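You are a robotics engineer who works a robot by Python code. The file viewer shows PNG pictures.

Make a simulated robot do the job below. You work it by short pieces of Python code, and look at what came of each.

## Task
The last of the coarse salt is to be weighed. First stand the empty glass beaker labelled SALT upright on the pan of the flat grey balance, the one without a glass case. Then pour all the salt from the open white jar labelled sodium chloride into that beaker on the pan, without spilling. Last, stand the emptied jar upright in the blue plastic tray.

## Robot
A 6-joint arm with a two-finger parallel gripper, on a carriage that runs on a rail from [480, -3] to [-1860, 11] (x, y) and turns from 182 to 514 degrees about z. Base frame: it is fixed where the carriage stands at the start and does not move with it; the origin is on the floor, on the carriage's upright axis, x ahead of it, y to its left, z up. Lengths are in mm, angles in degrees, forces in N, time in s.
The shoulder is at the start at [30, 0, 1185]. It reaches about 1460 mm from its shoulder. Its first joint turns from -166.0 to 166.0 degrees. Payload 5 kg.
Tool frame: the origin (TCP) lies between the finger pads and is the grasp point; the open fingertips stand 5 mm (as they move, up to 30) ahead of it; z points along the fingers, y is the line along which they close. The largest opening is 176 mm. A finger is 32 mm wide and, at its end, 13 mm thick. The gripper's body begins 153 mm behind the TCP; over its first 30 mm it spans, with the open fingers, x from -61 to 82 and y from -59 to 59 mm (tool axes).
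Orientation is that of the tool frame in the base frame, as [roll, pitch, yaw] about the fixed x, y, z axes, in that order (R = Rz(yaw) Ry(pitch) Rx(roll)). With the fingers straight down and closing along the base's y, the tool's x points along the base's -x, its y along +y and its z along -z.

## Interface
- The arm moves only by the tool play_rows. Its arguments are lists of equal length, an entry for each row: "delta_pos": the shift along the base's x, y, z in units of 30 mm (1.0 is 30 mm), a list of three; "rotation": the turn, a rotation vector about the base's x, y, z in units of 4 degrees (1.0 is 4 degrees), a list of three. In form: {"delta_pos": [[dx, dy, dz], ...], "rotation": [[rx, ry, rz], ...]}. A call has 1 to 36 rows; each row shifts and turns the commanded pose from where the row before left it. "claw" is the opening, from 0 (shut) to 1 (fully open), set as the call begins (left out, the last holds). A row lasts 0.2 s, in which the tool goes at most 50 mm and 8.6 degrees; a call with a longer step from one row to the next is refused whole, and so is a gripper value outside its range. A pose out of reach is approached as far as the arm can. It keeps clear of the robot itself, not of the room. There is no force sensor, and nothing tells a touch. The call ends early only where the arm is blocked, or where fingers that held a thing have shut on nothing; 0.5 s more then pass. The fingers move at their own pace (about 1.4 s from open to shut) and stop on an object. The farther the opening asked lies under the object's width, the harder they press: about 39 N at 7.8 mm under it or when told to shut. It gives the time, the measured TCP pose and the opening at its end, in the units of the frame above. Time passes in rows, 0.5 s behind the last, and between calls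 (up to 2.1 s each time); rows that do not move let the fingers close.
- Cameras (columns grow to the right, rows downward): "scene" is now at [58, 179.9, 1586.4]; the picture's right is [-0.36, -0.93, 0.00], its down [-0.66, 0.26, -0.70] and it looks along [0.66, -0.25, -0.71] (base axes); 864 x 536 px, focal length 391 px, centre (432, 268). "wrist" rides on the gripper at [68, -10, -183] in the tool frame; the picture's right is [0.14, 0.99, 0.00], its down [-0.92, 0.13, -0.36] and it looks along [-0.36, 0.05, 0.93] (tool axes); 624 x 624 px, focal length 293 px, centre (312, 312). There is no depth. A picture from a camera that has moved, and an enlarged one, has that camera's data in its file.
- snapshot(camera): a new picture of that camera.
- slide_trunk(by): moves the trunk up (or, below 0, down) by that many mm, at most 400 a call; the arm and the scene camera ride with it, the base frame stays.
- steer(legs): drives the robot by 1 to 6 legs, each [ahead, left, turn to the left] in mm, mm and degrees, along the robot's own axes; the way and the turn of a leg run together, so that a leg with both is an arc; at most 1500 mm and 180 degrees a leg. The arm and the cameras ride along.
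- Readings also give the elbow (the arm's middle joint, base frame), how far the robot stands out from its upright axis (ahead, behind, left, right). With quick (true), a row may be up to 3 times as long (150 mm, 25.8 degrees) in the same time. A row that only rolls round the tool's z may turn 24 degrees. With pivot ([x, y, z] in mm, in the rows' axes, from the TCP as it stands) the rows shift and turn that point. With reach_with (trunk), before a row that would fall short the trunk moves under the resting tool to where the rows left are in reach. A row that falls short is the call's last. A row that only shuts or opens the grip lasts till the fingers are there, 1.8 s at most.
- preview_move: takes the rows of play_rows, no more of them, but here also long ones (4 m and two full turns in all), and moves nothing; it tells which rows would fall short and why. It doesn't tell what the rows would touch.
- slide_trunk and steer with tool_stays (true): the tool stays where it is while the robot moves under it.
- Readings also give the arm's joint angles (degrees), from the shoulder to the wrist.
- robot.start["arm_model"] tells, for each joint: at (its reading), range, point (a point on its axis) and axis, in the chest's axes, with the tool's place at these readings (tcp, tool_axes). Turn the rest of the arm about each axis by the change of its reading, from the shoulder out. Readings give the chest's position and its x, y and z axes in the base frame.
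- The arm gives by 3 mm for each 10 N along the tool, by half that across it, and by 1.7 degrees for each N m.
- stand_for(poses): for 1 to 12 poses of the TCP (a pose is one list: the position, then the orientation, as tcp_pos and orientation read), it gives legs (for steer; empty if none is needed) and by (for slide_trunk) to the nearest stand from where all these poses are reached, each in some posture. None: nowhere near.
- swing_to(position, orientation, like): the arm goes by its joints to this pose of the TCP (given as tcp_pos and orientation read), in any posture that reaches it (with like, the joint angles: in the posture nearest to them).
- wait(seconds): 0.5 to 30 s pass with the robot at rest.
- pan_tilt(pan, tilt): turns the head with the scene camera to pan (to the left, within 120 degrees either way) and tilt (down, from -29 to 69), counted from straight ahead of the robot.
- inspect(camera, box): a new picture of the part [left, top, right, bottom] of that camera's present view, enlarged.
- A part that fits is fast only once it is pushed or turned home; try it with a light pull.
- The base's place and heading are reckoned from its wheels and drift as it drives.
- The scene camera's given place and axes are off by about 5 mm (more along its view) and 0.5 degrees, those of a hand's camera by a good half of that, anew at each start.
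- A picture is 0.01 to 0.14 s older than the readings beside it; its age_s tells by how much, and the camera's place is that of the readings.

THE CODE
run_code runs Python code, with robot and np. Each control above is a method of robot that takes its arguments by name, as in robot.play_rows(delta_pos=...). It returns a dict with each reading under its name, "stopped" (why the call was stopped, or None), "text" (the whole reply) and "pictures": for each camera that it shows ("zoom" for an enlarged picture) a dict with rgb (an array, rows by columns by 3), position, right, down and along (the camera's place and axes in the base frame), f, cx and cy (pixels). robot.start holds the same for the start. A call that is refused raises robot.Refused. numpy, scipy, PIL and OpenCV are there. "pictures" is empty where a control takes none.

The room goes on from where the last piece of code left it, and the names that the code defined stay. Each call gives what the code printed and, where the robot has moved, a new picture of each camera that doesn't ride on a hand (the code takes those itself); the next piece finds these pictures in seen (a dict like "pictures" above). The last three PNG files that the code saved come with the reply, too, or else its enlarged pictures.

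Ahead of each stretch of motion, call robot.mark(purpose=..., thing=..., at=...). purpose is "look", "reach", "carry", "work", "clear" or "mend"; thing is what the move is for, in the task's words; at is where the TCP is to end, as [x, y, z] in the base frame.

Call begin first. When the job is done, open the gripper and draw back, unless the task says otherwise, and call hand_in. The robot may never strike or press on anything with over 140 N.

Request:
begin()

```text
The code runs in /workdir/runs/start0.
time_s: 0.0
tcp_pos: [630.8, -382.6, 1215.7]
orientation: [179.9, -0.1, 179.9]
width: 175.8
joint angles: [32.5, 22.8, 0.0, 100.3, 0.0, 57.0, -32.5]
elbow: [279.8, -156.9, 1769.0]
trunk travel left (down, up): [-152.0, 198.0]
robot x, y, heading: [2.5, -0.6, 0.0]
stands out: [711.0, 2091.0, 352.0, 503.0]
chest position: [0.2, 0.4, 1185.1]
chest axes: [[1.0, 0.0, 0.0], [0.0, 1.0, 0.0], [0.0, 0.0, 1.0]]
head pan, tilt: [-21.1, 45.3]
at 0 s; pictures: scene
```

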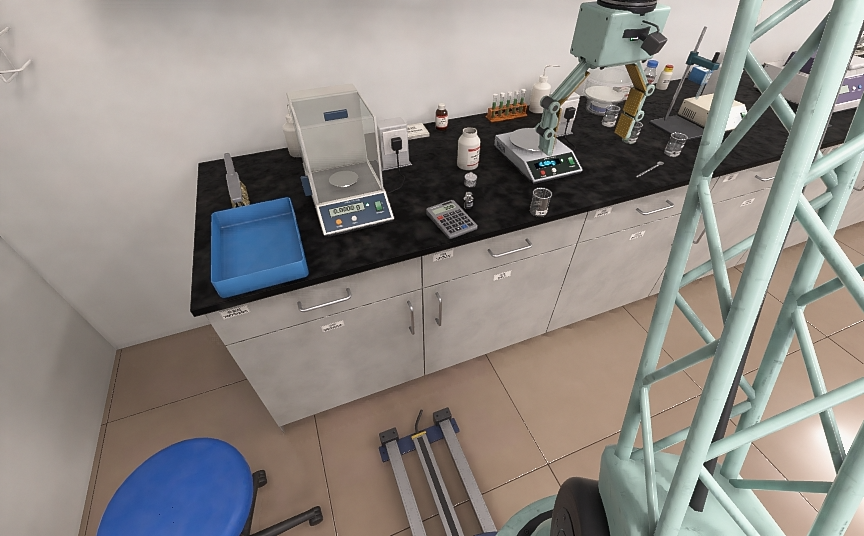

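```python
import json
from PIL import Image
s=robot.start
print({k:v for k,v in s.items() if k not in('pictures',)})
def save(p,name,scale=1):
    im=Image.fromarray(p['rgb'])
    if scale!=1: im=im.resize((int(im.width*scale),int(im.height*scale)),Image.LANCZOS)
    im.save(name)
def cam(p): return {k:v for k,v in p.items() if k!='rgb'}
print(cam(s['pictures']['scene']))
z1=robot.inspect(camera='scene',box=[420,100,600,240])['pictures']['zoom'];save(z1,'z1.png');print(cam(z1),z1['rgb'].shape)
z2=robot.inspect(camera='scene',box=[570,60,730,190])['pictures']['zoom'];save(z2,'z2.png')
w=robot.snapshot(camera='wrist')['pictures']['wrist'];save(w,'w.png');print(cam(w))
```

```text
{'stopped': None, 'text': 'time_s: 0.0\ntcp_pos: [630.8, -382.6, 1215.7]\norientation: [179.9, -0.1, 179.9]\nwidth: 175.8\njoint angles: [32.5, 22.8, 0.0, 100.3, 0.0, 57.0, -32.5]\nelbow: [279.8, -156.9, 1769.0]\ntrunk travel left (down, up): [-152.0, 198.0]\nrobot x, y, heading: [2.5, -0.6, 0.0]\nstands out: [711.0, 2091.0, 352.0, 503.0]\nchest position: [0.2, 0.4, 1185.1]\nchest axes: [[1.0, 0.0, 0.0], [0.0, 1.0, 0.0], [0.0, 0.0, 1.0]]\nhead pan, tilt: [-21.1, 45.3]', 'time_s': 0.0, 'tcp_pos': [630.8, -382.6, 1215.7], 'orientation': [179.9, -0.1, 179.9], 'width': 175.8, 'joint angles': [32.5, 22.8, 0.0, 100.3, 0.0, 57.0, -32.5], 'elbow': [279.8, -156.9, 1769.0], 'trunk travel left (down, up)': [-152.0, 198.0], 'robot x, y, heading': [2.5, -0.6, 0.0], 'stands out': [711.0, 2091.0, 352.0, 503.0], 'chest position': [0.2, 0.4, 1185.1], 'chest axes': [[1.0, 0.0, 0.0], [0.0, 1.0, 0.0], [0.0, 0.0, 1.0]], 'head pan, tilt': [-21.1, 45.3], 'arm_model': {'at': [32.52, 22.77, 0.0, 100.27, 0.0, 56.97, -32.52], 'range': [[-164.0, 164.0], [-84.0, 118.0], [0.0, 0.0], [2.0, 147.0], [-164.0, 164.0], [-115.0, 115.0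], [-172.0, 172.0]], 'point': [[30.0, 0.0, -178.0], [30.0, 0.0, 0.0], [93.6, -40.6, 179.7], [277.0, -157.5, 581.6], [404.0, -238.5, 537.2], [630.2, -382.7, 362.9], [630.2, -382.7, 292.9]], 'axis': [[0.0, 0.0, -1.0], [0.5377, 0.8432, 0.0], [0.0, 0.0, 0.0], [0.5377, 0.8432, 0.0], [0.7069, -0.4507, -0.5451], [0.5376, 0.8432, 0.0], [0.0, 0.0, -1.0]], 'slides': [False, False, False, False, False, False, False], 'tcp': [630.1, -382.7, 29.9], 'tool_axes': [[-1.0, 0.0, 0.0], [0.0, 1.0, 0.0], [0.0, 0.0, -1.0]]}}
{'position': array([  58. ,  179.9, 1586.4]), 'right': array([-0.3599, -0.933 ,  0.    ]), 'down': array([-0.6626,  0.2556, -0.704 ]), 'along': array([ 0.6568, -0.2534, -0.7102]), 'f': 390.7, 'cx': 432.0, 'cy': 268.0, 'age_s': 0.034}
{'position': array([  58. ,  179.9, 1586.4]), 'right': array([-0.3599, -0.933 ,  0.    ]), 'down': array([-0.6626,  0.2556, -0.704 ]), 'along': array([ 0.6568, -0.2534, -0.7102]), 'f': 1495.8, 'cx': 133.4, 'cy': 643.2, 'age_s': 0.034} (536, 864, 3)
{'position': array([ 561.6, -392. , 1398. ]), 'right': array([-0.1391,  0.9903,  0.    ]), 'down': array([0.9224, 0.1295, 0.364 ]), 'along': array([ 0.3604,  0.0506, -0.9314]), 'f': 292.8, 'cx': 312.0, 'cy': 312.0, 'age_s': 0.023}
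at 0 s; pictures: z1.png, z2.png, w.png
```

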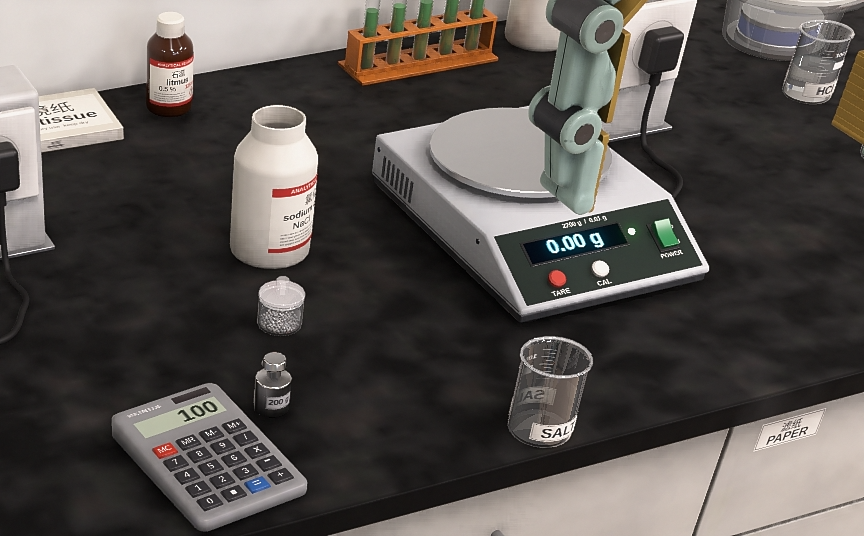

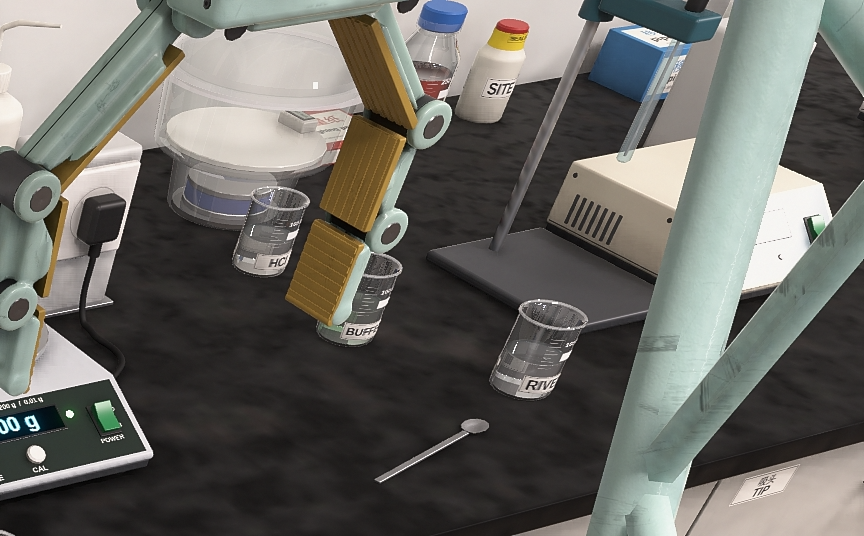

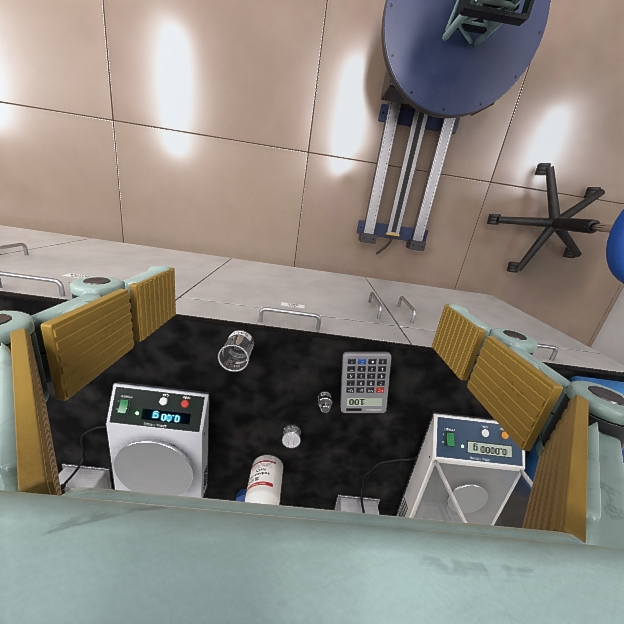

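```python
def zoom(c,box,name=None):
    p=robot.inspect(camera=c,box=box)['pictures']['zoom']
    if name: save(p,name)
    return p
def ray(p,u,v):
    d=np.array(p['along'])+np.array(p['right'])*(u-p['cx'])/p['f']+np.array(p['down'])*(v-p['cy'])/p['f']
    return np.array(p['position'],float),d/np.linalg.norm(d)
def onz(p,u,v,z):
    o,d=ray(p,u,v); return o+d*(z-o[2])/d[2]
def proj(p,X):
    d=np.array(X,float)-np.array(p['position']); a=d@np.array(p['along'])
    return np.stack([p['cx']+p['f']*(d@np.array(p['right']))/a,p['cy']+p['f']*(d@np.array(p['down']))/a],-1)
def tri(*obs):
    A=np.zeros((3,3));b=np.zeros(3);rs=[ray(*o) for o in obs]
    for o,d in rs:
        M=np.eye(3)-np.outer(d,d);A+=M;b+=M@o
    X=np.linalg.solve(A,b)
    return X.round(1),[round(float(np.linalg.norm(np.cross(X-o,d))),1) for o,d in rs]
sb=zoom('scene',[500,170,590,226],'sb.png')
wb=zoom('wrist',[190,300,294,404],'wb.png')
ww=zoom('wrist',[90,310,400,520],'ww.png')
print(cam(sb),cam(wb),cam(ww))
```

```text
{'position': array([  58. ,  179.9, 1586.4]), 'right': array([-0.3599, -0.933 ,  0.    ]), 'down': array([-0.6626,  0.2556, -0.704 ]), 'along': array([ 0.6568, -0.2534, -0.7102]), 'f': 3739.4, 'cx': -649.6, 'cy': 938.0, 'age_s': 0.034} {'position': array([ 561.6, -392. , 1398. ]), 'right': array([-0.1391,  0.9903,  0.    ]), 'down': array([0.9224, 0.1295, 0.364 ]), 'along': array([ 0.3604,  0.0506, -0.9314]), 'f': 1757.1, 'cx': 732.0, 'cy': 72.0, 'age_s': 0.023} {'position': array([ 561.6, -392. , 1398. ]), 'right': array([-0.1391,  0.9903,  0.    ]), 'down': array([0.9224, 0.1295, 0.364 ]), 'along': array([ 0.3604,  0.0506, -0.9314]), 'f': 589.5, 'cx': 446.9, 'cy': 104.7, 'age_s': 0.023}
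at 0 s; pictures: sb.png, wb.png, ww.png
```

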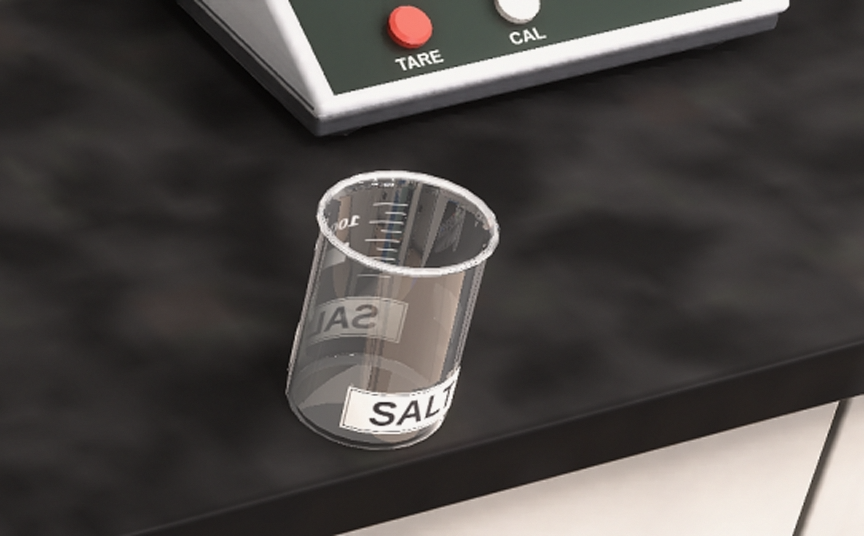

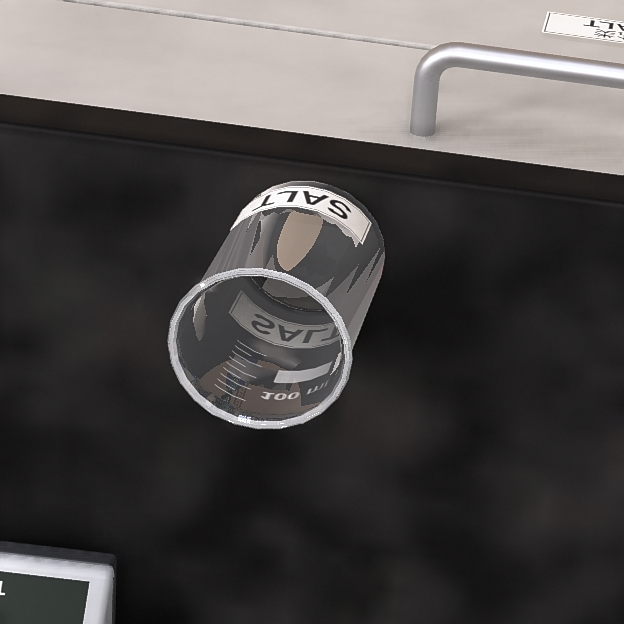

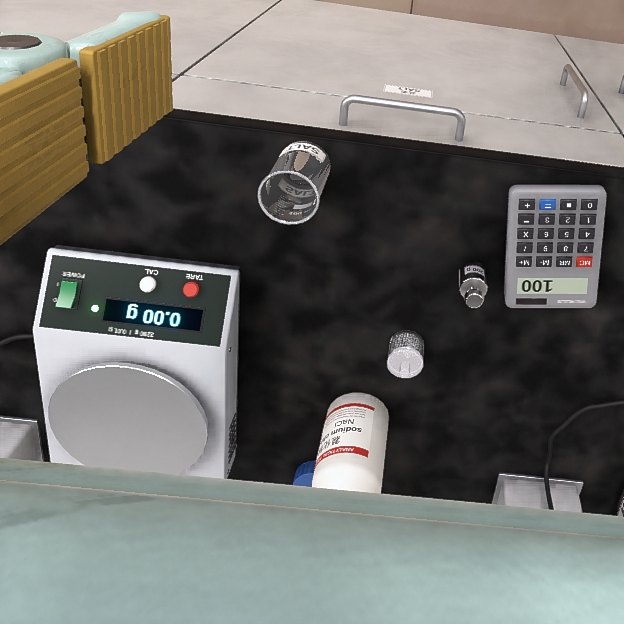

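```python
print('rim',tri((sb,408,223),(wb,260,348)))
print('tare',tri((z1,557,278),(ww,191,289)))
print('cal',tri((z1,600,268),(ww,148,284)))
print('led',tri((z1,632,231),(ww,95,308)))
print('MC',tri((z1,165,447),(ww,583,262)))
print('=',tri((z1,257,483),(ww,547,205)))
print('weight',tri((z1,273,358),(ww,474,298)))
print('dish knob',tri((z1,281,280),(ww,405,365)))
sj=zoom('scene',[430,120,520,176],'sj.png')
sp=zoom('scene',[490,115,590,185],'sp.png')
wp=zoom('wrist',[95,370,235,510],'wp.png')
```

```text
rim (array([ 878.1, -503.9,  891.8]), [2.3, 2.3])
tare (array([1045.3, -621.4,  842.8]), [2.0, 2.0])
cal (array([1047.8, -670.9,  840.7]), [2.8, 2.8])
led (array([1086.1, -730.7,  846.2]), [2.8, 2.8])
MC (array([ 938.5, -186.1,  848.7]), [1.2, 1.2])
= (array([ 875.8, -238.8,  843.5]), [0.7, 0.7])
weight (array([ 986.4, -302.3,  872.8]), [0.2, 0.2])
dish knob (array([1102.3, -365.4,  864.4]), [1.8, 1.8])
at 0 s; pictures: sj.png, sp.png, wp.png
```

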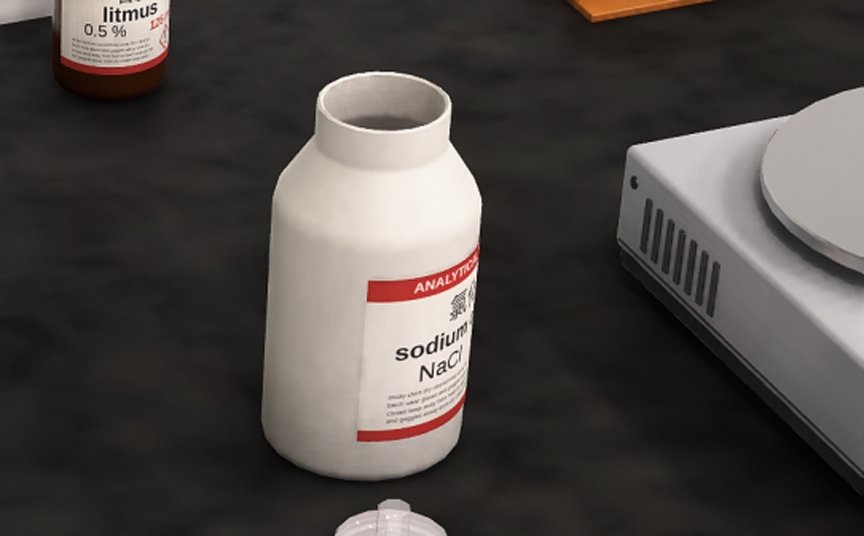

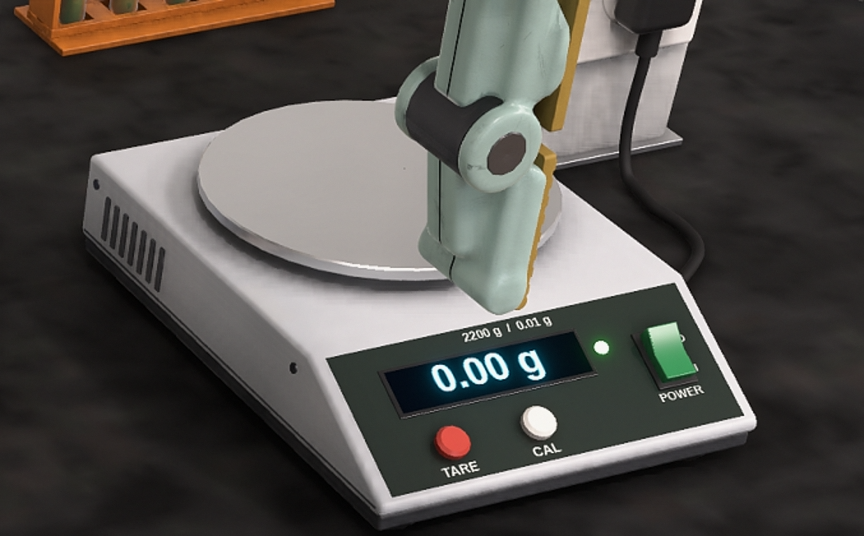

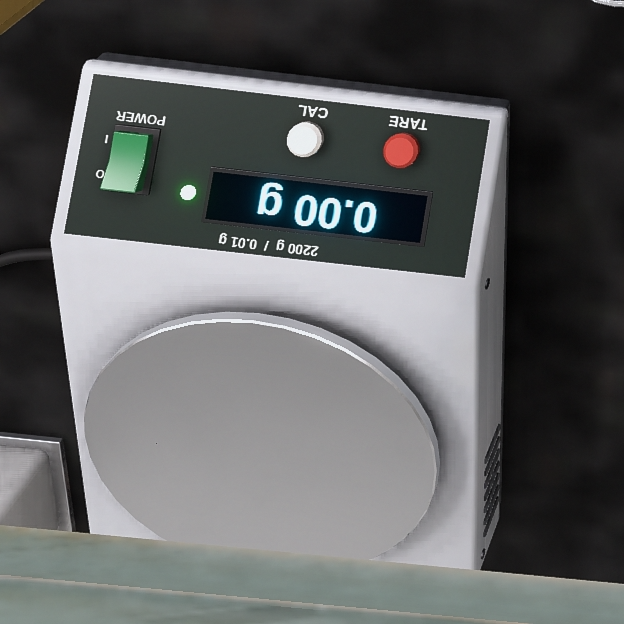

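```python
st=zoom('scene',[170,170,400,320],'st.png')
sg=zoom('scene',[480,0,740,160],'sg.png')
sf=zoom('scene',[290,340,590,526],'sf.png')
```

```text
at 0 s; pictures: st.png, sg.png, sf.png
```

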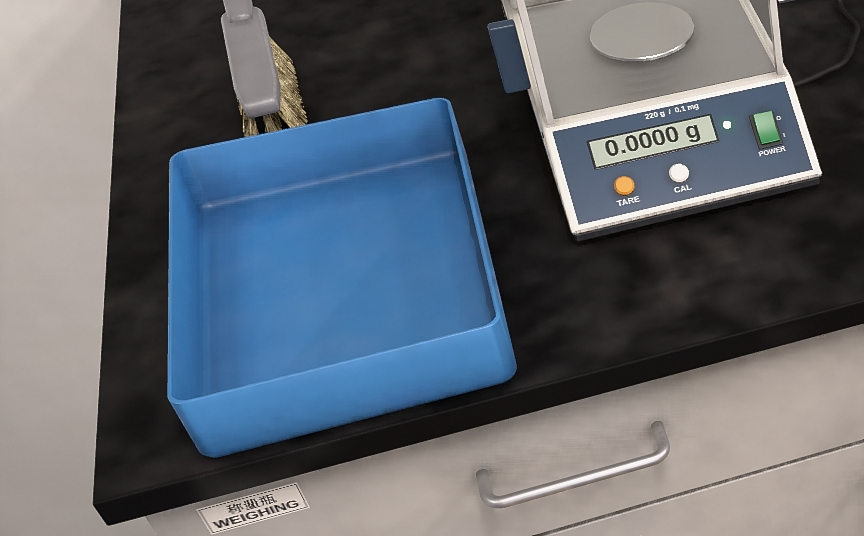

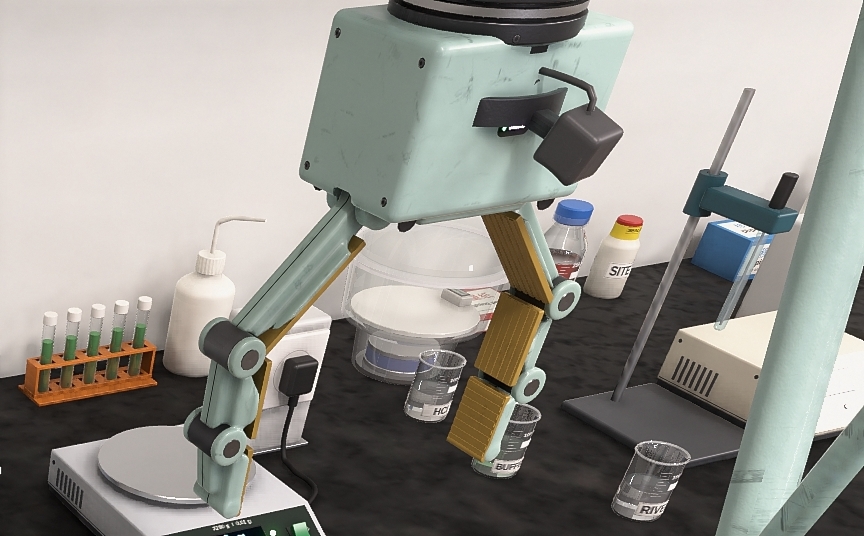

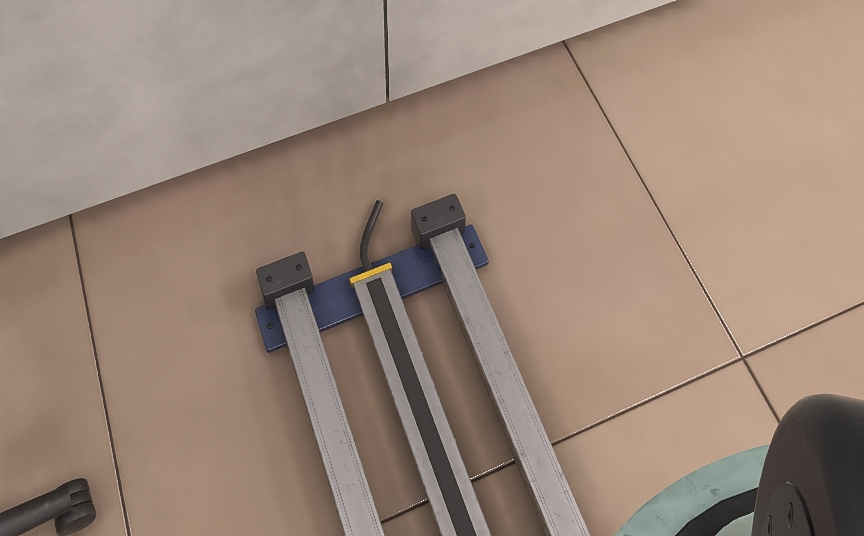

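```python
wf=zoom('wrist',[290,90,530,330],'wf.png')
wc=zoom('wrist',[270,330,400,460],'wc.png')
sc=zoom('scene',[410,165,540,245],'sc.png')
```

```text
at 0 s; pictures: wf.png, wc.png, sc.png
```

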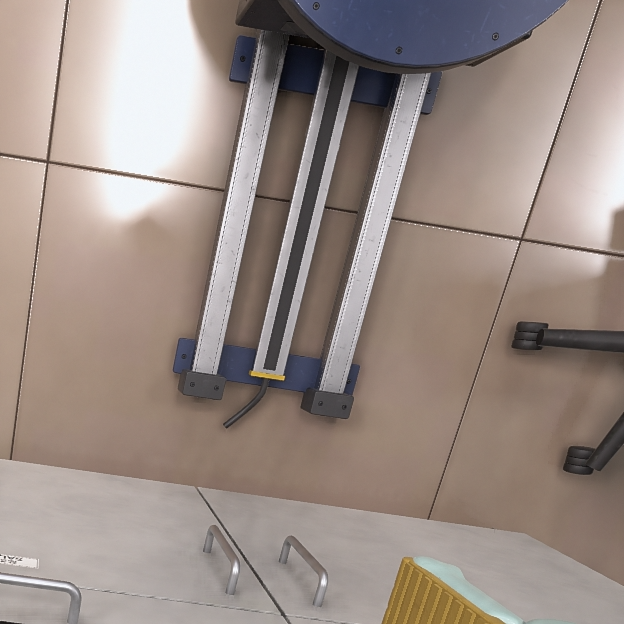

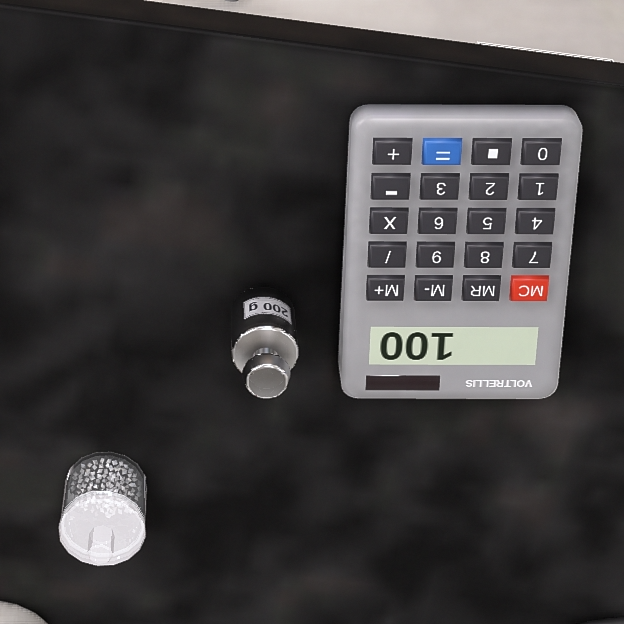

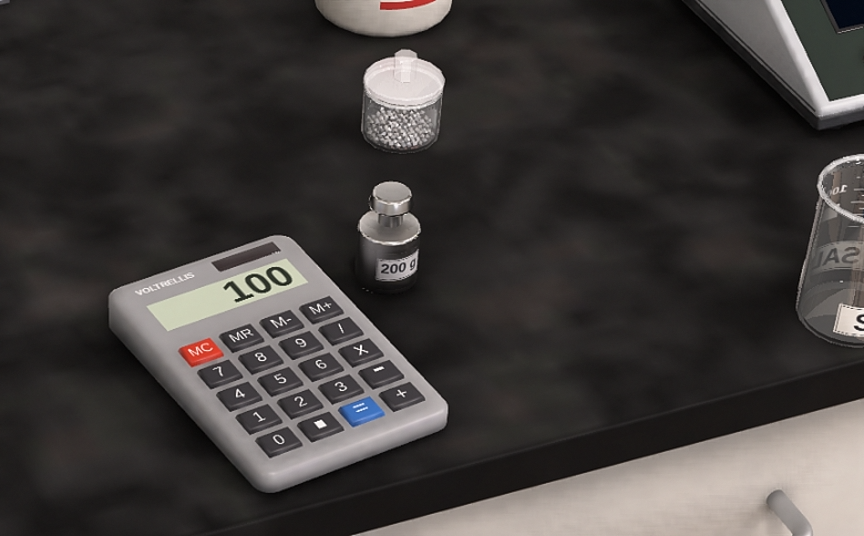

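```python
from scipy.spatial.transform import Rotation as Rot
from scipy.optimize import least_squares
CAL={'s':np.zeros(6),'w':np.zeros(6)}
def kind(p): return p.get('kind') or ('s' if p['rgb'].shape[1]==864 or p['position'][2]>1500 else 'w')
def fix(p,c=None):
    c=(c or CAL)[kind(p)]
    R=np.array([p['right'],p['down'],p['along']]).T
    R2=R@Rot.from_rotvec(np.radians(c[3:])).as_matrix()
    q=dict(p);q['position']=np.array(p['position'])+R@c[:3];q['right'],q['down'],q['along']=R2.T
    return q
PT={
'tile':[(sf,742.5,357),(wf,48,161)],
'bolt1':[(sf,472,245.5),(wf,184,356)],
'b2':[(sf,452,208),(wf,191.5,384.5)],
'b3':[(sf,424,219),(wf,216,388)],
'b4':[(sf,299,267),(wf,320,403)],
'b5':[(sf,270,278.5),(wf,344.5,406.5)],
'door':[(sf,388,101),(wf,196.5,487)],
'rim':[(sb,408,223),(wb,260,348)],
'tare':[(sp,454,441),(wp,400,152)],
'cal':[(sp,540,422),(wp,304,140)],
'led':[(sp,601,347.5),(wp,188,192)],
'p1':[(sp,326,358),(wp,465.5,277)],
'p2':[(sp,392,496),(wp,490,120.5)],
'p3':[(sp,743,416),(wp,93.5,74)],
'p4':[(sp,675,282),(wp,64.5,234)],
'screw':[(sp,293,368),(wp,487,284)],
'screw2':[(sp,96,184),(wp,482,554)],
'pandot':[(sp,404,168),(wp,156,443)],
'MC':[(sc,201,350),(wc,531,290)],
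'dot':[(sc,320,424),(wc,493,153.5)],
'plus':[(sc,401,393),(wc,393,154)],
'l1':[(sc,146,307),(wc,536,365)],
'l2':[(sc,166,331),(wc,538,327.5)],
'l3':[(sc,308,281),(wc,371,326.5)],
'l4':[(sc,287,258),(wc,369,364.5)],
'weight':[(sc,392,192),(wc,266,381)],
}
def bundle(PT,zfix={'tile':0},same=[('p1','p4'),('p2','p3'),('tare','cal'),('b2','b5'),('screw','screw2')],verbose=True):
    names=list(PT);X0=np.array([tri(*PT[n])[0] for n in names])
    def res(x):
        c={'s':x[:6],'w':x[6:12]};X=x[12:].reshape(-1,3);r=[];cache={}
        for n,P in zip(names,X):
            for p,u,v in PT[n]:
                if id(p) not in cache: cache[id(p)]=fix(p,c)
                sig=np.hypot(1.0,p['f']*0.0005)
                r+=list((proj(cache[id(p)],P)-[u,v])/sig)
        D=dict(zip(names,X))
        for n,z in zfix.items(): r.append((D[n][2]-z)/1.5)
        for a,b in same: r.append((D[a][2]-D[b][2])/0.5)
        r+=list(x[:6]/[4,4,7,.4,.4,.4])+list(x[6:12]/[2.3,2.3,4,.25,.25,.25])
        return np.array(r)
    o=least_squares(res,np.r_[np.zeros(12),X0.ravel()],x_scale='jac')
    C=np.linalg.inv(o.jac.T@o.jac);sd=np.sqrt(np.diag(C))
    CAL['s']=o.x[:6];CAL['w']=o.x[6:12]
    D=dict(zip(names,o.x[12:].reshape(-1,3)))
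    if verbose:
        print('cost',o.cost,len(o.fun)-len(o.x));print(CAL['s'].round(2),sd[:6].round(2));print(CAL['w'].round(2),sd[6:12].round(2))
        for i,n in enumerate(names): print(n,D[n].round(1),sd[12+3*i:15+3*i].round(1))
    return D
D=bundle(PT)
```

```text
cost 116.33865493423747 32
[-0.79 -7.96  0.75  0.24  0.63  0.15] [3.32 2.99 4.64 0.19 0.19 0.2 ]
[ 0.71 -2.12  1.36 -0.1  -0.19 -0.49] [2.2  2.13 3.29 0.2  0.22 0.19]
tile [ 3.884e+02 -4.399e+02 -3.000e-01] [5.6 5.6 1.5]
bolt1 [ 654.4 -161.7    9.6] [5.8 5.5 7.3]
b2 [ 694.7 -146.9   60.8] [5.6 5.4 6.3]
b3 [ 695.3 -104.2   57.4] [5.7 5.4 7. ]
b4 [694.   78.6  60.1] [5.8 5.4 7.1]
b5 [693.4 120.3  60.8] [5.8 5.5 6.3]
door [ 858.5 -112.2  108.4] [5.9 5.4 7.2]
rim [ 857.2 -498.1  922.4] [3.3 3.2 3.9]
tare [1008.8 -604.7  885.2] [4.1 3.8 4.3]
cal [1008.7 -650.1  885.2] [4.1 4.  4.3]
led [1040.  -701.7  894.6] [4.8 4.5 4.7]
p1 [1059.3 -565.2  907.2] [4.3 3.8 4.4]
p2 [ 993.6 -565.9  873.9] [4.  3.7 4.2]
p3 [ 995.  -754.4  873.7] [4.2 4.5 4.3]
p4 [1061.8 -753.9  907.1] [4.6 4.6 4.4]
screw [1071.2 -557.7  898.2] [4.1 3.8 4.4]
screw2 [1260.7 -558.3  898.3] [5.1 4.2 4.4]
pandot [1260.6 -751.8  861. ] [6.7 5.6 5.5]
MC [ 921.1 -192.8  872. ] [3.3 3.4 3.7]
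dot [ 857.7 -223.5  867.8] [3.2 3.3 3.6]
plus [ 864.4 -266.2  867.7] [3.2 3.3 3.6]
l1 [ 960.4 -181.4  872.3] [3.4 3.5 3.7]
l2 [ 941.9 -184.3  870.2] [3.4 3.4 3.7]
l3 [ 951.9 -259.5  871.4] [3.4 3.4 3.8]
l4 [ 971.4 -256.9  872.7] [3.5 3.4 3.8]
weight [ 965.2 -306.6  900.6] [3.5 3.3 3.8]
at 0 s; pictures: none, as the robot has not moved
```

```python
PT.pop('pandot')
D=bundle(PT)
for n in PT: print(n,[(proj(fix(p),D[n])-[u,v]).round(1).tolist() for p,u,v in PT[n]])
```

```text
cost 4.759475615810206 31
[ 1.73 -1.85 -7.02  0.43  0.4   0.28] [3.32 3.04 4.68 0.19 0.19 0.2 ]
[ 0.45 -0.03  3.25  0.07 -0.05 -0.13] [2.2  2.14 3.29 0.2  0.22 0.19]
tile [ 386.4 -433.5    0. ] [5.6 5.6 1.5]
bolt1 [ 653.4 -156.1    9.2] [5.8 5.5 7.2]
b2 [ 694.3 -141.6   58.5] [5.6 5.4 6.2]
b3 [694.8 -98.9  55.9] [5.7 5.4 7. ]
b4 [694.4  84.6  57.3] [5.9 5.5 7.1]
b5 [693.7 126.4  58.5] [5.8 5.5 6.2]
door [ 858.8 -107.4  105.9] [5.9 5.4 7.2]
rim [ 855.8 -497.1  922.4] [3.3 3.2 3.9]
tare [1004.2 -602.3  887.1] [4.  3.8 4.2]
cal [1003.7 -647.2  887.1] [4.1 3.9 4.2]
led [1032.6 -697.1  898.2] [4.7 4.4 4.7]
p1 [1054.  -563.1  909.6] [4.3 3.7 4.3]
p2 [ 989.2 -563.7  876. ] [3.9 3.7 4.2]
p3 [ 989. -750.  876.] [4.2 4.4 4.2]
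p4 [1054.6 -749.3  909.6] [4.5 4.6 4.3]
screw [1068.4 -556.7  898.3] [4.  3.8 4.3]
screw2 [1257.  -557.8  898.3] [5.  4.2 4.4]
MC [ 923.4 -192.   869.5] [3.3 3.4 3.7]
dot [ 859.3 -222.7  865.5] [3.2 3.3 3.6]
plus [ 865.7 -265.5  865.7] [3.2 3.3 3.6]
l1 [ 963.1 -180.6  869.6] [3.4 3.5 3.7]
l2 [ 944.4 -183.5  867.6] [3.4 3.4 3.7]
l3 [ 953.5 -259.1  869.2] [3.4 3.4 3.8]
l4 [ 973.2 -256.5  870.4] [3.5 3.4 3.8]
weight [ 966.2 -306.4  898.9] [3.4 3.3 3.8]
tile [[0.3, 0.1], [0.2, 0.3]]
bolt1 [[-0.0, -0.0], [-0.0, -0.0]]
b2 [[0.2, -0.4], [0.4, -0.2]]
b3 [[0.0, 0.0], [0.0, 0.0]]
b4 [[0.1, 0.1], [0.1, 0.1]]
b5 [[-0.5, 0.1], [-0.6, -0.2]]
door [[-0.3, -0.2], [-0.2, -0.3]]
rim [[0.7, 0.5], [0.1, 0.3]]
tare [[-0.8, -0.5], [-0.2, -0.4]]
cal [[-0.4, -0.5], [-0.1, -0.3]]
led [[0.5, 0.4], [0.1, 0.3]]
p1 [[0.2, -0.1], [0.1, 0.0]]
p2 [[-0.2, 0.6], [-0.1, 0.1]]
p3 [[0.7, -0.4], [0.3, 0.1]]
p4 [[-0.6, -0.1], [-0.2, -0.2]]
screw [[0.0, -0.0], [0.0, 0.0]]
screw2 [[0.2, 0.4], [0.0, 0.2]]
MC [[-0.2, -0.3], [-0.1, -0.2]]
dot [[-0.1, -0.1], [-0.0, -0.0]]
plus [[0.2, 0.2], [0.0, 0.1]]
l1 [[-0.6, -0.8], [-0.2, -0.5]]
l2 [[0.1, 0.1], [0.0, 0.1]]
l3 [[0.4, 0.5], [0.1, 0.3]]
l4 [[-0.3, -0.4], [-0.1, -0.3]]
weight [[0.5, 0.6], [0.1, 0.4]]
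at 0 s; pictures: none, as the robot has not moved
```

```python
def fitcircle(obs,x0,z=None):
    def res(x):
        zz=x[2] if z is None else z
        r=[]
        for p,pts in obs:
            q=fix(p)
            for u,v in pts:
                P=onz(q,u,v,zz); r.append(np.hypot(P[0]-x[0],P[1]-x[1])-x[3])
        if z is not None: r.append(x[2]-z)
        return r
    o=least_squares(res,x0);return o.x.round(1),np.round(o.fun,1)
print('pan',fitcircle([(sp,[(197,170),(215,135),(260,110),(340,100),(215,210),(270,245),(350,265),(420,268),(561,200)]),(wp,[(85,420),(110,365),(165,329),(235,320),(320,340),(395,390),(436,465),(420,520),(380,555),(140,530),(100,480)])],[1170,-655,925,80]))
print('rim',fitcircle([(sb,[(317,212),(335,183),(390,171),(450,183),(490,212),(499,237),(470,267),(420,276),(360,263),(328,238)]),(wb,[(167,338),(185,293),(250,268),(315,289),(352,358),(330,407),(270,429),(200,405)])],[856,-497,922,27]))
print('bbase',fitcircle([(sb,[(286,395),(300,422),(335,442),(380,449),(425,441),(450,422)]),(wb,[(232,226),(262,194),(305,181),(350,194),(378,222),(385,250)])],[856,-497,850,25]))
print('jar base',fitcircle([(sj,[(262,425),(280,455),(320,474),(365,481),(410,475),(445,458)]),(ww,[(330,405),(343,395),(360,393),(378,398),(388,410)])],[1150,-430,852,35]))
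for z in (965,970,975,980,985,990):
    print('jar mouth',fitcircle([(sj,[(317,100),(335,79),(380,71),(425,80),(451,105),(432,125),(390,131),(340,122)])],[1150,-430,z,24],z=z)[0])
q=fix(st)
for z in (900,910,920,930):
    print(z,[onz(q,u,v,z).round(0).tolist() for u,v in [(168,153),(450,96),(503,322),(167,405)]])
print([onz(q,u,v,850).round(0).tolist() for u,v in [(203,460),(520,378),(93,503),(864,298),(577,240),(822,182)]])
print([onz(q,u,v,853).round(0).tolist() for u,v in [(201,208),(455,153)]])
```

```text
pan (array([1170.3, -659.2,  921.7,   85.9]), array([-0.9, -0.8,  1.2,  0.3,  0.5,  1.6,  0.2, -1.4,  0. , -1.4, -1.4,
        0.7,  1.4,  0.5, -0.4,  0.5, -1. , -1.3,  2.5, -0.7]))
rim (array([ 856.7, -497.3,  922.1,   28.5]), array([-0.5,  0.5,  0.6,  0.2, -0.5, -0.2, -0.2,  0.6,  0.7, -0.6, -0.1,
        0.2, -0.1, -0.1, -0.2, -0.1, -0.2, -0.1]))
bbase (array([ 857.4, -498.2,  852.3,   26.4]), array([-0.6,  0.1,  0.3, -0.1,  0.2,  1.4,  0.3, -1.5, -0.7, -0.1,  0.5,
        0.1]))
jar base (array([1196.2, -413. ,  853.4,   37.6]), array([-0.1, -0.4, -0.1,  0.7,  0.2, -0. ,  0.4, -0.3, -1. ,  0.4,  0.3]))
jar mouth [1232.  -431.5  965.    24.5]
jar mouth [1222.6 -426.6  970.    24.3]
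jar mouth [1213.2 -421.8  975.    24.1]
jar mouth [1203.8 -416.9  980.    23.9]
jar mouth [1194.5 -412.   985.    23.7]
jar mouth [1185.1 -407.2  990.    23.5]
900 [[1152.0, 440.0, 900.0], [1151.0, 215.0, 900.0], [848.0, 215.0, 900.0], [849.0, 439.0, 900.0]]
910 [[1136.0, 436.0, 910.0], [1135.0, 214.0, 910.0], [837.0, 215.0, 910.0], [837.0, 435.0, 910.0]]
920 [[1120.0, 432.0, 920.0], [1119.0, 213.0, 920.0], [825.0, 214.0, 920.0], [826.0, 432.0, 920.0]]
930 [[1104.0, 429.0, 930.0], [1103.0, 213.0, 930.0], [814.0, 214.0, 930.0], [814.0, 428.0, 930.0]]
[[840.0, 434.0, 850.0], [840.0, 215.0, 850.0], [827.0, 504.0, 850.0], [829.0, -50.0, 850.0], [982.0, 147.0, 850.0], [982.0, -64.0, 850.0]]
[[1135.0, 431.0, 853.0], [1135.0, 224.0, 853.0]]
at 0 s; pictures: none, as the robot has not moved
```

```python
AM=s['arm_model'];IDX=[0,1,3,4,5,6]
AT=np.array(AM['at'])[IDX];PTS=np.array(AM['point'])[IDX];AX=np.array(AM['axis'])[IDX];AX/=np.linalg.norm(AX,axis=1)[:,None];RNG=np.array(AM['range'])[IDX]
CHEST=np.array(s['chest position'])
def fk(q,full=False):
    R=np.eye(3);t=np.zeros(3);J=[]
    for i in range(6):
        J.append(R@PTS[i]+t+CHEST)
        Ri=Rot.from_rotvec(AX[i]*np.radians(q[i]-AT[i])).as_matrix()
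        t=t+R@(PTS[i]-Ri@PTS[i]);R=R@Ri
    P=R@np.array(AM['tcp'])+t+CHEST;Rt=R@np.array(AM['tool_axes']).T
    return (P,Rt,np.array(J)) if full else (P,Rt)
def ik(P,R,q0):
    def r(q):
        p,Rt=fk(q);return np.r_[p-P,300*Rot.from_matrix(Rt@R.T).as_rotvec()]
    o=least_squares(r,q0);return o.x,np.linalg.norm(o.fun)
def side(head,pitch):
    h,p=np.radians([head,pitch])
    z=np.array([np.cos(h)*np.cos(p),np.sin(h)*np.cos(p),-np.sin(p)]);y=np.array([-np.sin(h),np.cos(h),0]);x=np.cross(y,z)
    return np.array([x,y,z]).T
def rpy(R): return Rot.from_matrix(R).as_euler('xyz',degrees=True)
def Rof(o): return Rot.from_euler('xyz',o,degrees=True).as_matrix()
np.set_printoptions(suppress=True,precision=1,linewidth=160)
q=np.array([31,60,110,0,-60,0.])
for nm,P,R in [('pre',[770,-445,930],side(-31,20)),('beaker',[857,-497,890],side(-31,20)),('pan',[1170,-659,962],side(-30,20)),('above pan',[1170,-659,1000],side(-30,20)),('back',[1080,-607,1000],side(-30,20)),('prejar',[1100,-413,955],side(0,15)),('jar',[1196,-413,925],side(0,15)),('tray',[940,325,930],side(10,15))]:
    q,e=ik(np.array(P,float),R,q);print(nm,q,round(e,2),fk(q,True)[2][[2,4]].round(0).tolist())
# finger geometry
wl=zoom('wrist',[0,240,220,460],'wl.png');wr=zoom('wrist',[404,280,624,500],'wr.png')
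ss=zoom('scene',[520,55,660,150],'ss.png')
```

```text
pre [ 31.1  55.5 131.2  -0.1 -76.7  -0. ] 0.0 [[510.0, -289.0, 1516.0], [502.0, -284.0, 1044.0]]
beaker [ 31.   59.9 117.4  -0.  -67.3  -0. ] 0.0 [[531.0, -301.0, 1472.0], [589.0, -336.0, 1004.0]]
pan [ 30.1  70.4  62.2  -0.2 -22.6   0.1] 0.0 [[573.0, -314.0, 1361.0], [899.0, -503.0, 1076.0]]
above pan [ 30.1  67.9  63.   -0.2 -20.9   0.1] 0.0 [[566.0, -310.0, 1388.0], [899.0, -503.0, 1114.0]]
back [ 30.1  60.3  83.6  -0.1 -33.9   0.1] 0.0 [[538.0, -294.0, 1468.0], [809.0, -451.0, 1114.0]]
prejar [ 28.9  63.1  89.7 -36.4 -51.9  16.3] 0.0 [[555.0, -290.0, 1439.0], [778.0, -413.0, 1041.0]]
jar [ 26.1  70.   73.8 -37.8 -43.9  22. ] 0.0 [[592.0, -275.0, 1364.0], [874.0, -413.0, 1011.0]]
tray [-24.4  58.8 117.9  14.6 -71.8  -0.9] 0.0 [[558.0, 239.0, 1483.0], [623.0, 269.0, 1016.0]]
at 0 s; pictures: wl.png, wr.png, ss.png
```

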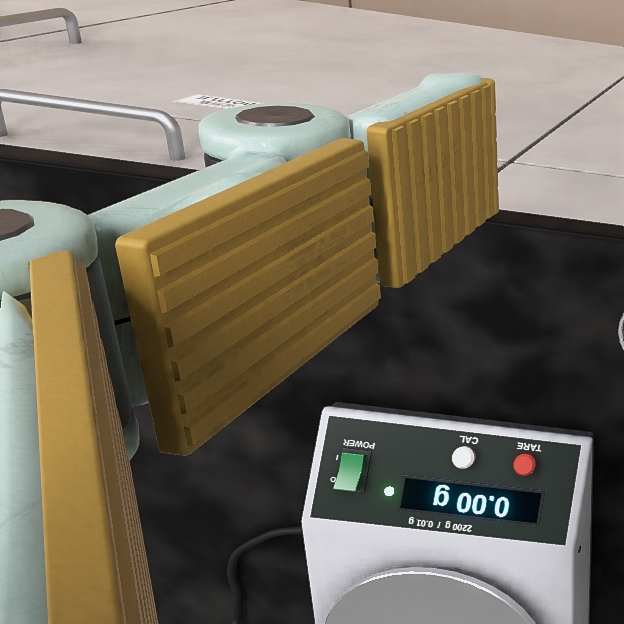

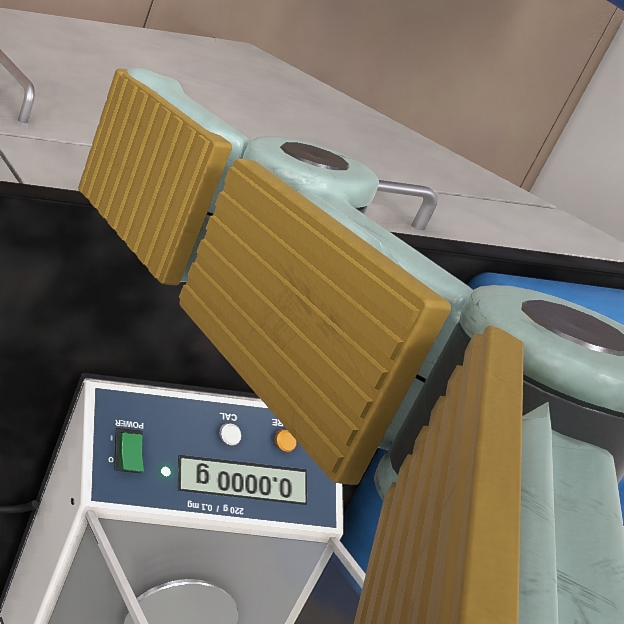

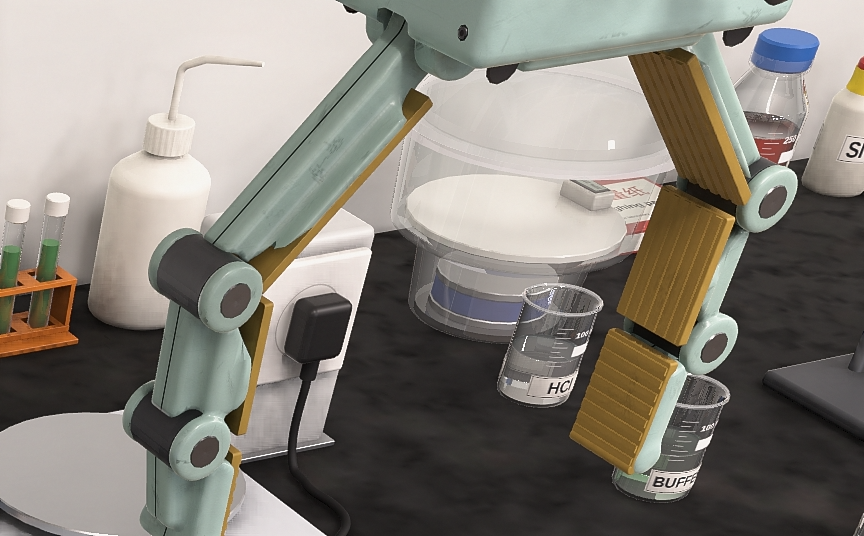

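```python
P0=np.array(s['tcp_pos']);R0=Rof(s['orientation'])
def totool(X,P=P0,R=R0): return R.T@(np.array(X)-P)
def T(*obs): return tri(*[(fix(p),u,v) for p,u,v in obs])
for nm,o in {'kR':[(ss,714,347),(wl,275,116)],'kL':[(ss,204,451),(wr,315,156)],'kL2':[(ss,235,300),(wr,577,327)],'tipR+':[(ss,629,473),(wl,494,80)],'tipR-':[(ss,570,436),(wl,499,213)],'rearR+':[(ss,672,364),(wl,388,125)],'midR':[(ss,731,220),(wl,135,243)]}.items():
    X,e=T(*o);print(nm,totool(X),e)
# body, assuming symmetric
q_=fix(sg)
def ony(p,u,v,y):
    o,d=ray(p,u,v);return o+d*(y-o[1])/d[1]
for u,v in [(337,33),(422,62),(384,202),(307,165),(300,180),(390,222)]: print('body',totool(ony(q_,u,v,P0[1]+59)))
for u,v in [(535,155),(568,120),(572,186),(600,150)]: print('cam',totool(ony(q_,u,v,P0[1]+2)))
# socket
print('socket base',T((sp,682,139),(wp,0,434)),onz(fix(sp),682,141,851),onz(fix(wp),62,438,852))
def onx(p,u,v,x):
    o,d=ray(p,u,v);return o+d*(x-o[0])/d[0]
xs=onz(fix(sp),682,141,851)[0]+5
print([onx(fix(ss),u,v,xs) for u,v in [(372,232),(320,320)]])
print('dish',T((sc,404,62),(wc,101,547)))
print('rack',onz(fix(z1),355,85,850),onz(fix(z1),497,60,850),'litmus',onz(fix(z1),170,112,850),'wash',onz(fix(ss),135,328,850))
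print('tissue',onz(fix(z1),124,135,850),'socket2',onz(fix(z1),54,250,850))
```

```text
kR [  16.4 -106.7  -42.3] [0.1, 0.1]
kL [ 17.3 105.3 -41. ] [0.2, 0.2]
kL2 [ 17.4 106.7 -91. ] [0.2, 0.2]
tipR+ [ 15.  -89.5   2.6] [0.3, 0.3]
tipR- [-17.  -89.3   2.4] [0.4, 0.4]
rearR+ [ 16.3 -89.7 -38.8] [0.1, 0.1]
midR [ 15.  -93.3 -87.4] [0.3, 0.3]
body [ -30.4   59.4 -226.4]
body [  32.4   59.3 -226.7]
body [  32.5   59.2 -167.4]
body [ -30.2   59.3 -167.7]
body [ -33.    59.3 -159.7]
body [  40.2   59.2 -160.5]
cam [  61.2    2.2 -190. ]
cam [  73.1    2.2 -207.5]
cam [  88.3    2.2 -183.8]
cam [  96.3    2.2 -200.9]
socket base (array([1063.9, -725.8,  990.9]), [13.9, 13.9]) [1267.7 -925.8  851. ] [1262.  -808.9  852. ]
[array([1272.7, -914.4, 1001.8]), array([1272.7, -888.9,  945.1])]
dish (array([1077. , -366.3,  892.3]), [0.4, 0.4])
rack [1488.1 -657.7  850. ] [1486.7 -841.9  850. ] litmus [1502.2 -437.5  850. ] wash [1492.8 -899.5  850. ]
tissue [1469.9 -370.8  850. ] socket2 [1273.2 -222.   850. ]
at 0 s; pictures: none, as the robot has not moved
```

```python
BK=np.array([856.9,-497.6,891.]);RB=side(-31,20)
Ppre=BK-RB[:,2]*95
qpre,e=ik(Ppre,RB,np.array([31,55,130,0,-75,0.]));print(Ppre,qpre,rpy(RB))
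for t in np.linspace(0,1,11):
    P,R,J=fk(AT+(qpre-AT)*t,True);print(round(t,1),P,J[4],P+R@[96,0,-201])
```

```text
[ 780.4 -451.6  923.5] [ 31.1  56.1 129.5  -0.1 -75.6  -0. ] [180.  70. 149.]
0.0 [ 630.3 -382.3 1215. ] [ 630.4 -382.3 1548. ] [ 534.3 -382.3 1416. ]
0.1 [ 671.4 -406.3 1155.1] [ 637.2 -384.6 1485.6] [ 555.4 -388.3 1344.4]
0.2 [ 707.2 -426.7 1101.3] [ 639.2 -383.7 1424.4] [ 572.8 -391.7 1275.5]
0.3 [ 737.4 -443.3 1054.2] [ 636.5 -379.9 1365.1] [ 586.7 -392.6 1210.1]
0.4 [ 761.9 -456.1 1014. ] [ 629.3 -373.4 1308. ] [ 597.  -391.1 1149. ]
0.5 [ 780.3 -464.9  980.9] [ 618.  -364.3 1253.7] [ 603.9 -387.3 1092.7]
0.6 [ 792.5 -469.8  955.2] [ 602.9 -353.  1202.7] [ 607.5 -381.3 1042. ]
0.7 [ 798.6 -470.8  936.7] [ 584.3 -339.6 1155.3] [ 607.8 -373.1  997.2]
0.8 [ 798.6 -468.   925.4] [ 562.8 -324.6 1111.7] [ 605.  -363.   958.8]
0.9 [ 792.4 -461.6  921.1] [ 538.6 -308.1 1072.4] [ 599.1 -351.1  927. ]
1.0 [ 780.4 -451.6  923.5] [ 512.2 -290.5 1037.5] [ 590.3 -337.4  902. ]
at 0 s; pictures: none, as the robot has not moved
```

```python
def like(q): return [float(x) for x in (q[0],q[1],0,q[2],q[3],q[4],q[5])]
def L(a): return [float(x) for x in a]
robot.mark(purpose='reach',thing='glass beaker labelled SALT',at=L(BK-RB[:,2]*5))
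r=robot.swing_to(position=L(Ppre),orientation=L(rpy(RB)),like=like(qpre));print(r['text'])
w1=robot.snapshot(camera='wrist')['pictures']['wrist'];save(w1,'w1.png');print(cam(w1))
```

```text
time_s: 5.4
tcp_pos: [780.9, -451.0, 924.2]
orientation: [179.5, 69.9, 148.6]
width: 175.8
joint angles: [31.2, 56.0, 0.0, 129.5, -0.3, -75.4, 0.1]
elbow: [511.5, -288.9, 1510.2]
trunk travel left (down, up): [-152.0, 198.0]
robot x, y, heading: [2.5, -0.6, 0.0]
stands out: [840.0, 2091.0, 352.0, 543.0]
chest position: [0.2, 0.5, 1185.1]
chest axes: [[1.0, 0.0001, 0.0], [-0.0001, 1.0, -0.0001], [0.0, 0.0001, 1.0]]
head pan, tilt: [-21.1, 45.3]
{'position': array([ 607.8, -360.5,  922.2]), 'right': array([ 0.5,  0.9, -0.1]), 'down': array([0. , 0.1, 1. ]), 'along': array([ 0.9, -0.5,  0. ]), 'f': 292.8, 'cx': 312.0, 'cy': 312.0, 'age_s': 0.036}
at 5 s; pictures: scene, w1.png
```

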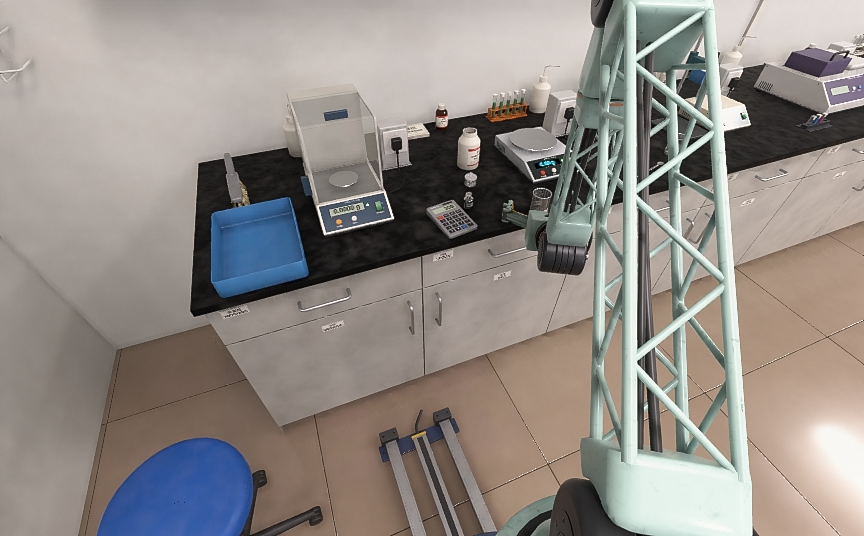

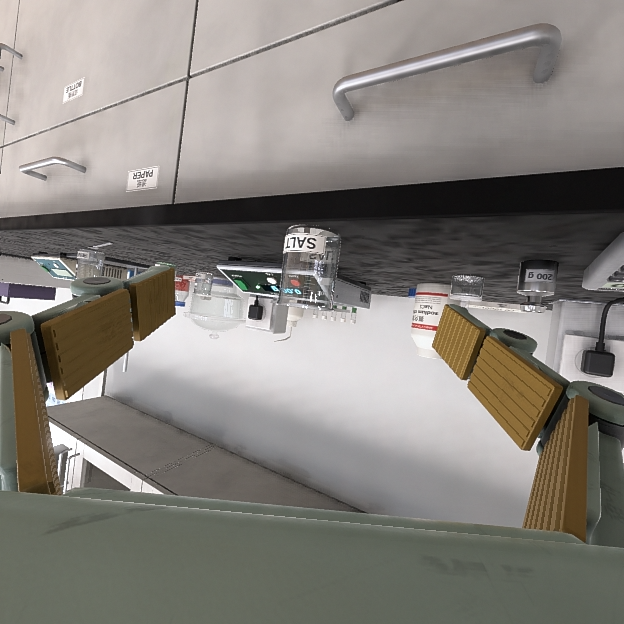

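```python
import cv2
def circ(c,r,n=[0,0,1],N=48):
    n=np.array(n,float);n/=np.linalg.norm(n);a=np.cross(n,[1,0,0.01]);a/=np.linalg.norm(a);b=np.cross(n,a);t=np.linspace(0,2*np.pi,N,endpoint=False)
    return np.array(c)+r*(np.outer(np.cos(t),a)+np.outer(np.sin(t),b))
def overlay(p,curves,name,flip=False):
    im=p['rgb'].copy();q=fix(p)
    for c in curves:
        for u,v in proj(q,np.atleast_2d(c)):
            if abs(u)<3000 and abs(v)<3000: cv2.circle(im,(int(round(u)),int(round(v))),1,(255,0,255),-1)
    if flip: im=im[::-1,::-1]
    Image.fromarray(im).save(name)
MB=[circ([856.9,-497.6,921],28.5),circ([856.9,-497.6,851],26.4)]
MP=[circ([1170.3,-659.2,921.7],85.5)]
MJ=[circ([1196,-413,851],37.5),circ([1196,-413,984],23.7)]
w1b=zoom('wrist',[210,190,380,360]);overlay(w1b,MB+MP+[D[n] for n in('tare','cal','led','p1','p2','p3','p4')],'a.png')
w1j=zoom('wrist',[400,220,570,390]);overlay(w1j,MJ+[D['weight']],'b.png')
s1p=zoom('scene',[490,115,590,185]);overlay(s1p,MP,'c.png')
```

```text
at 5 s; pictures: a.png, b.png, c.png
```

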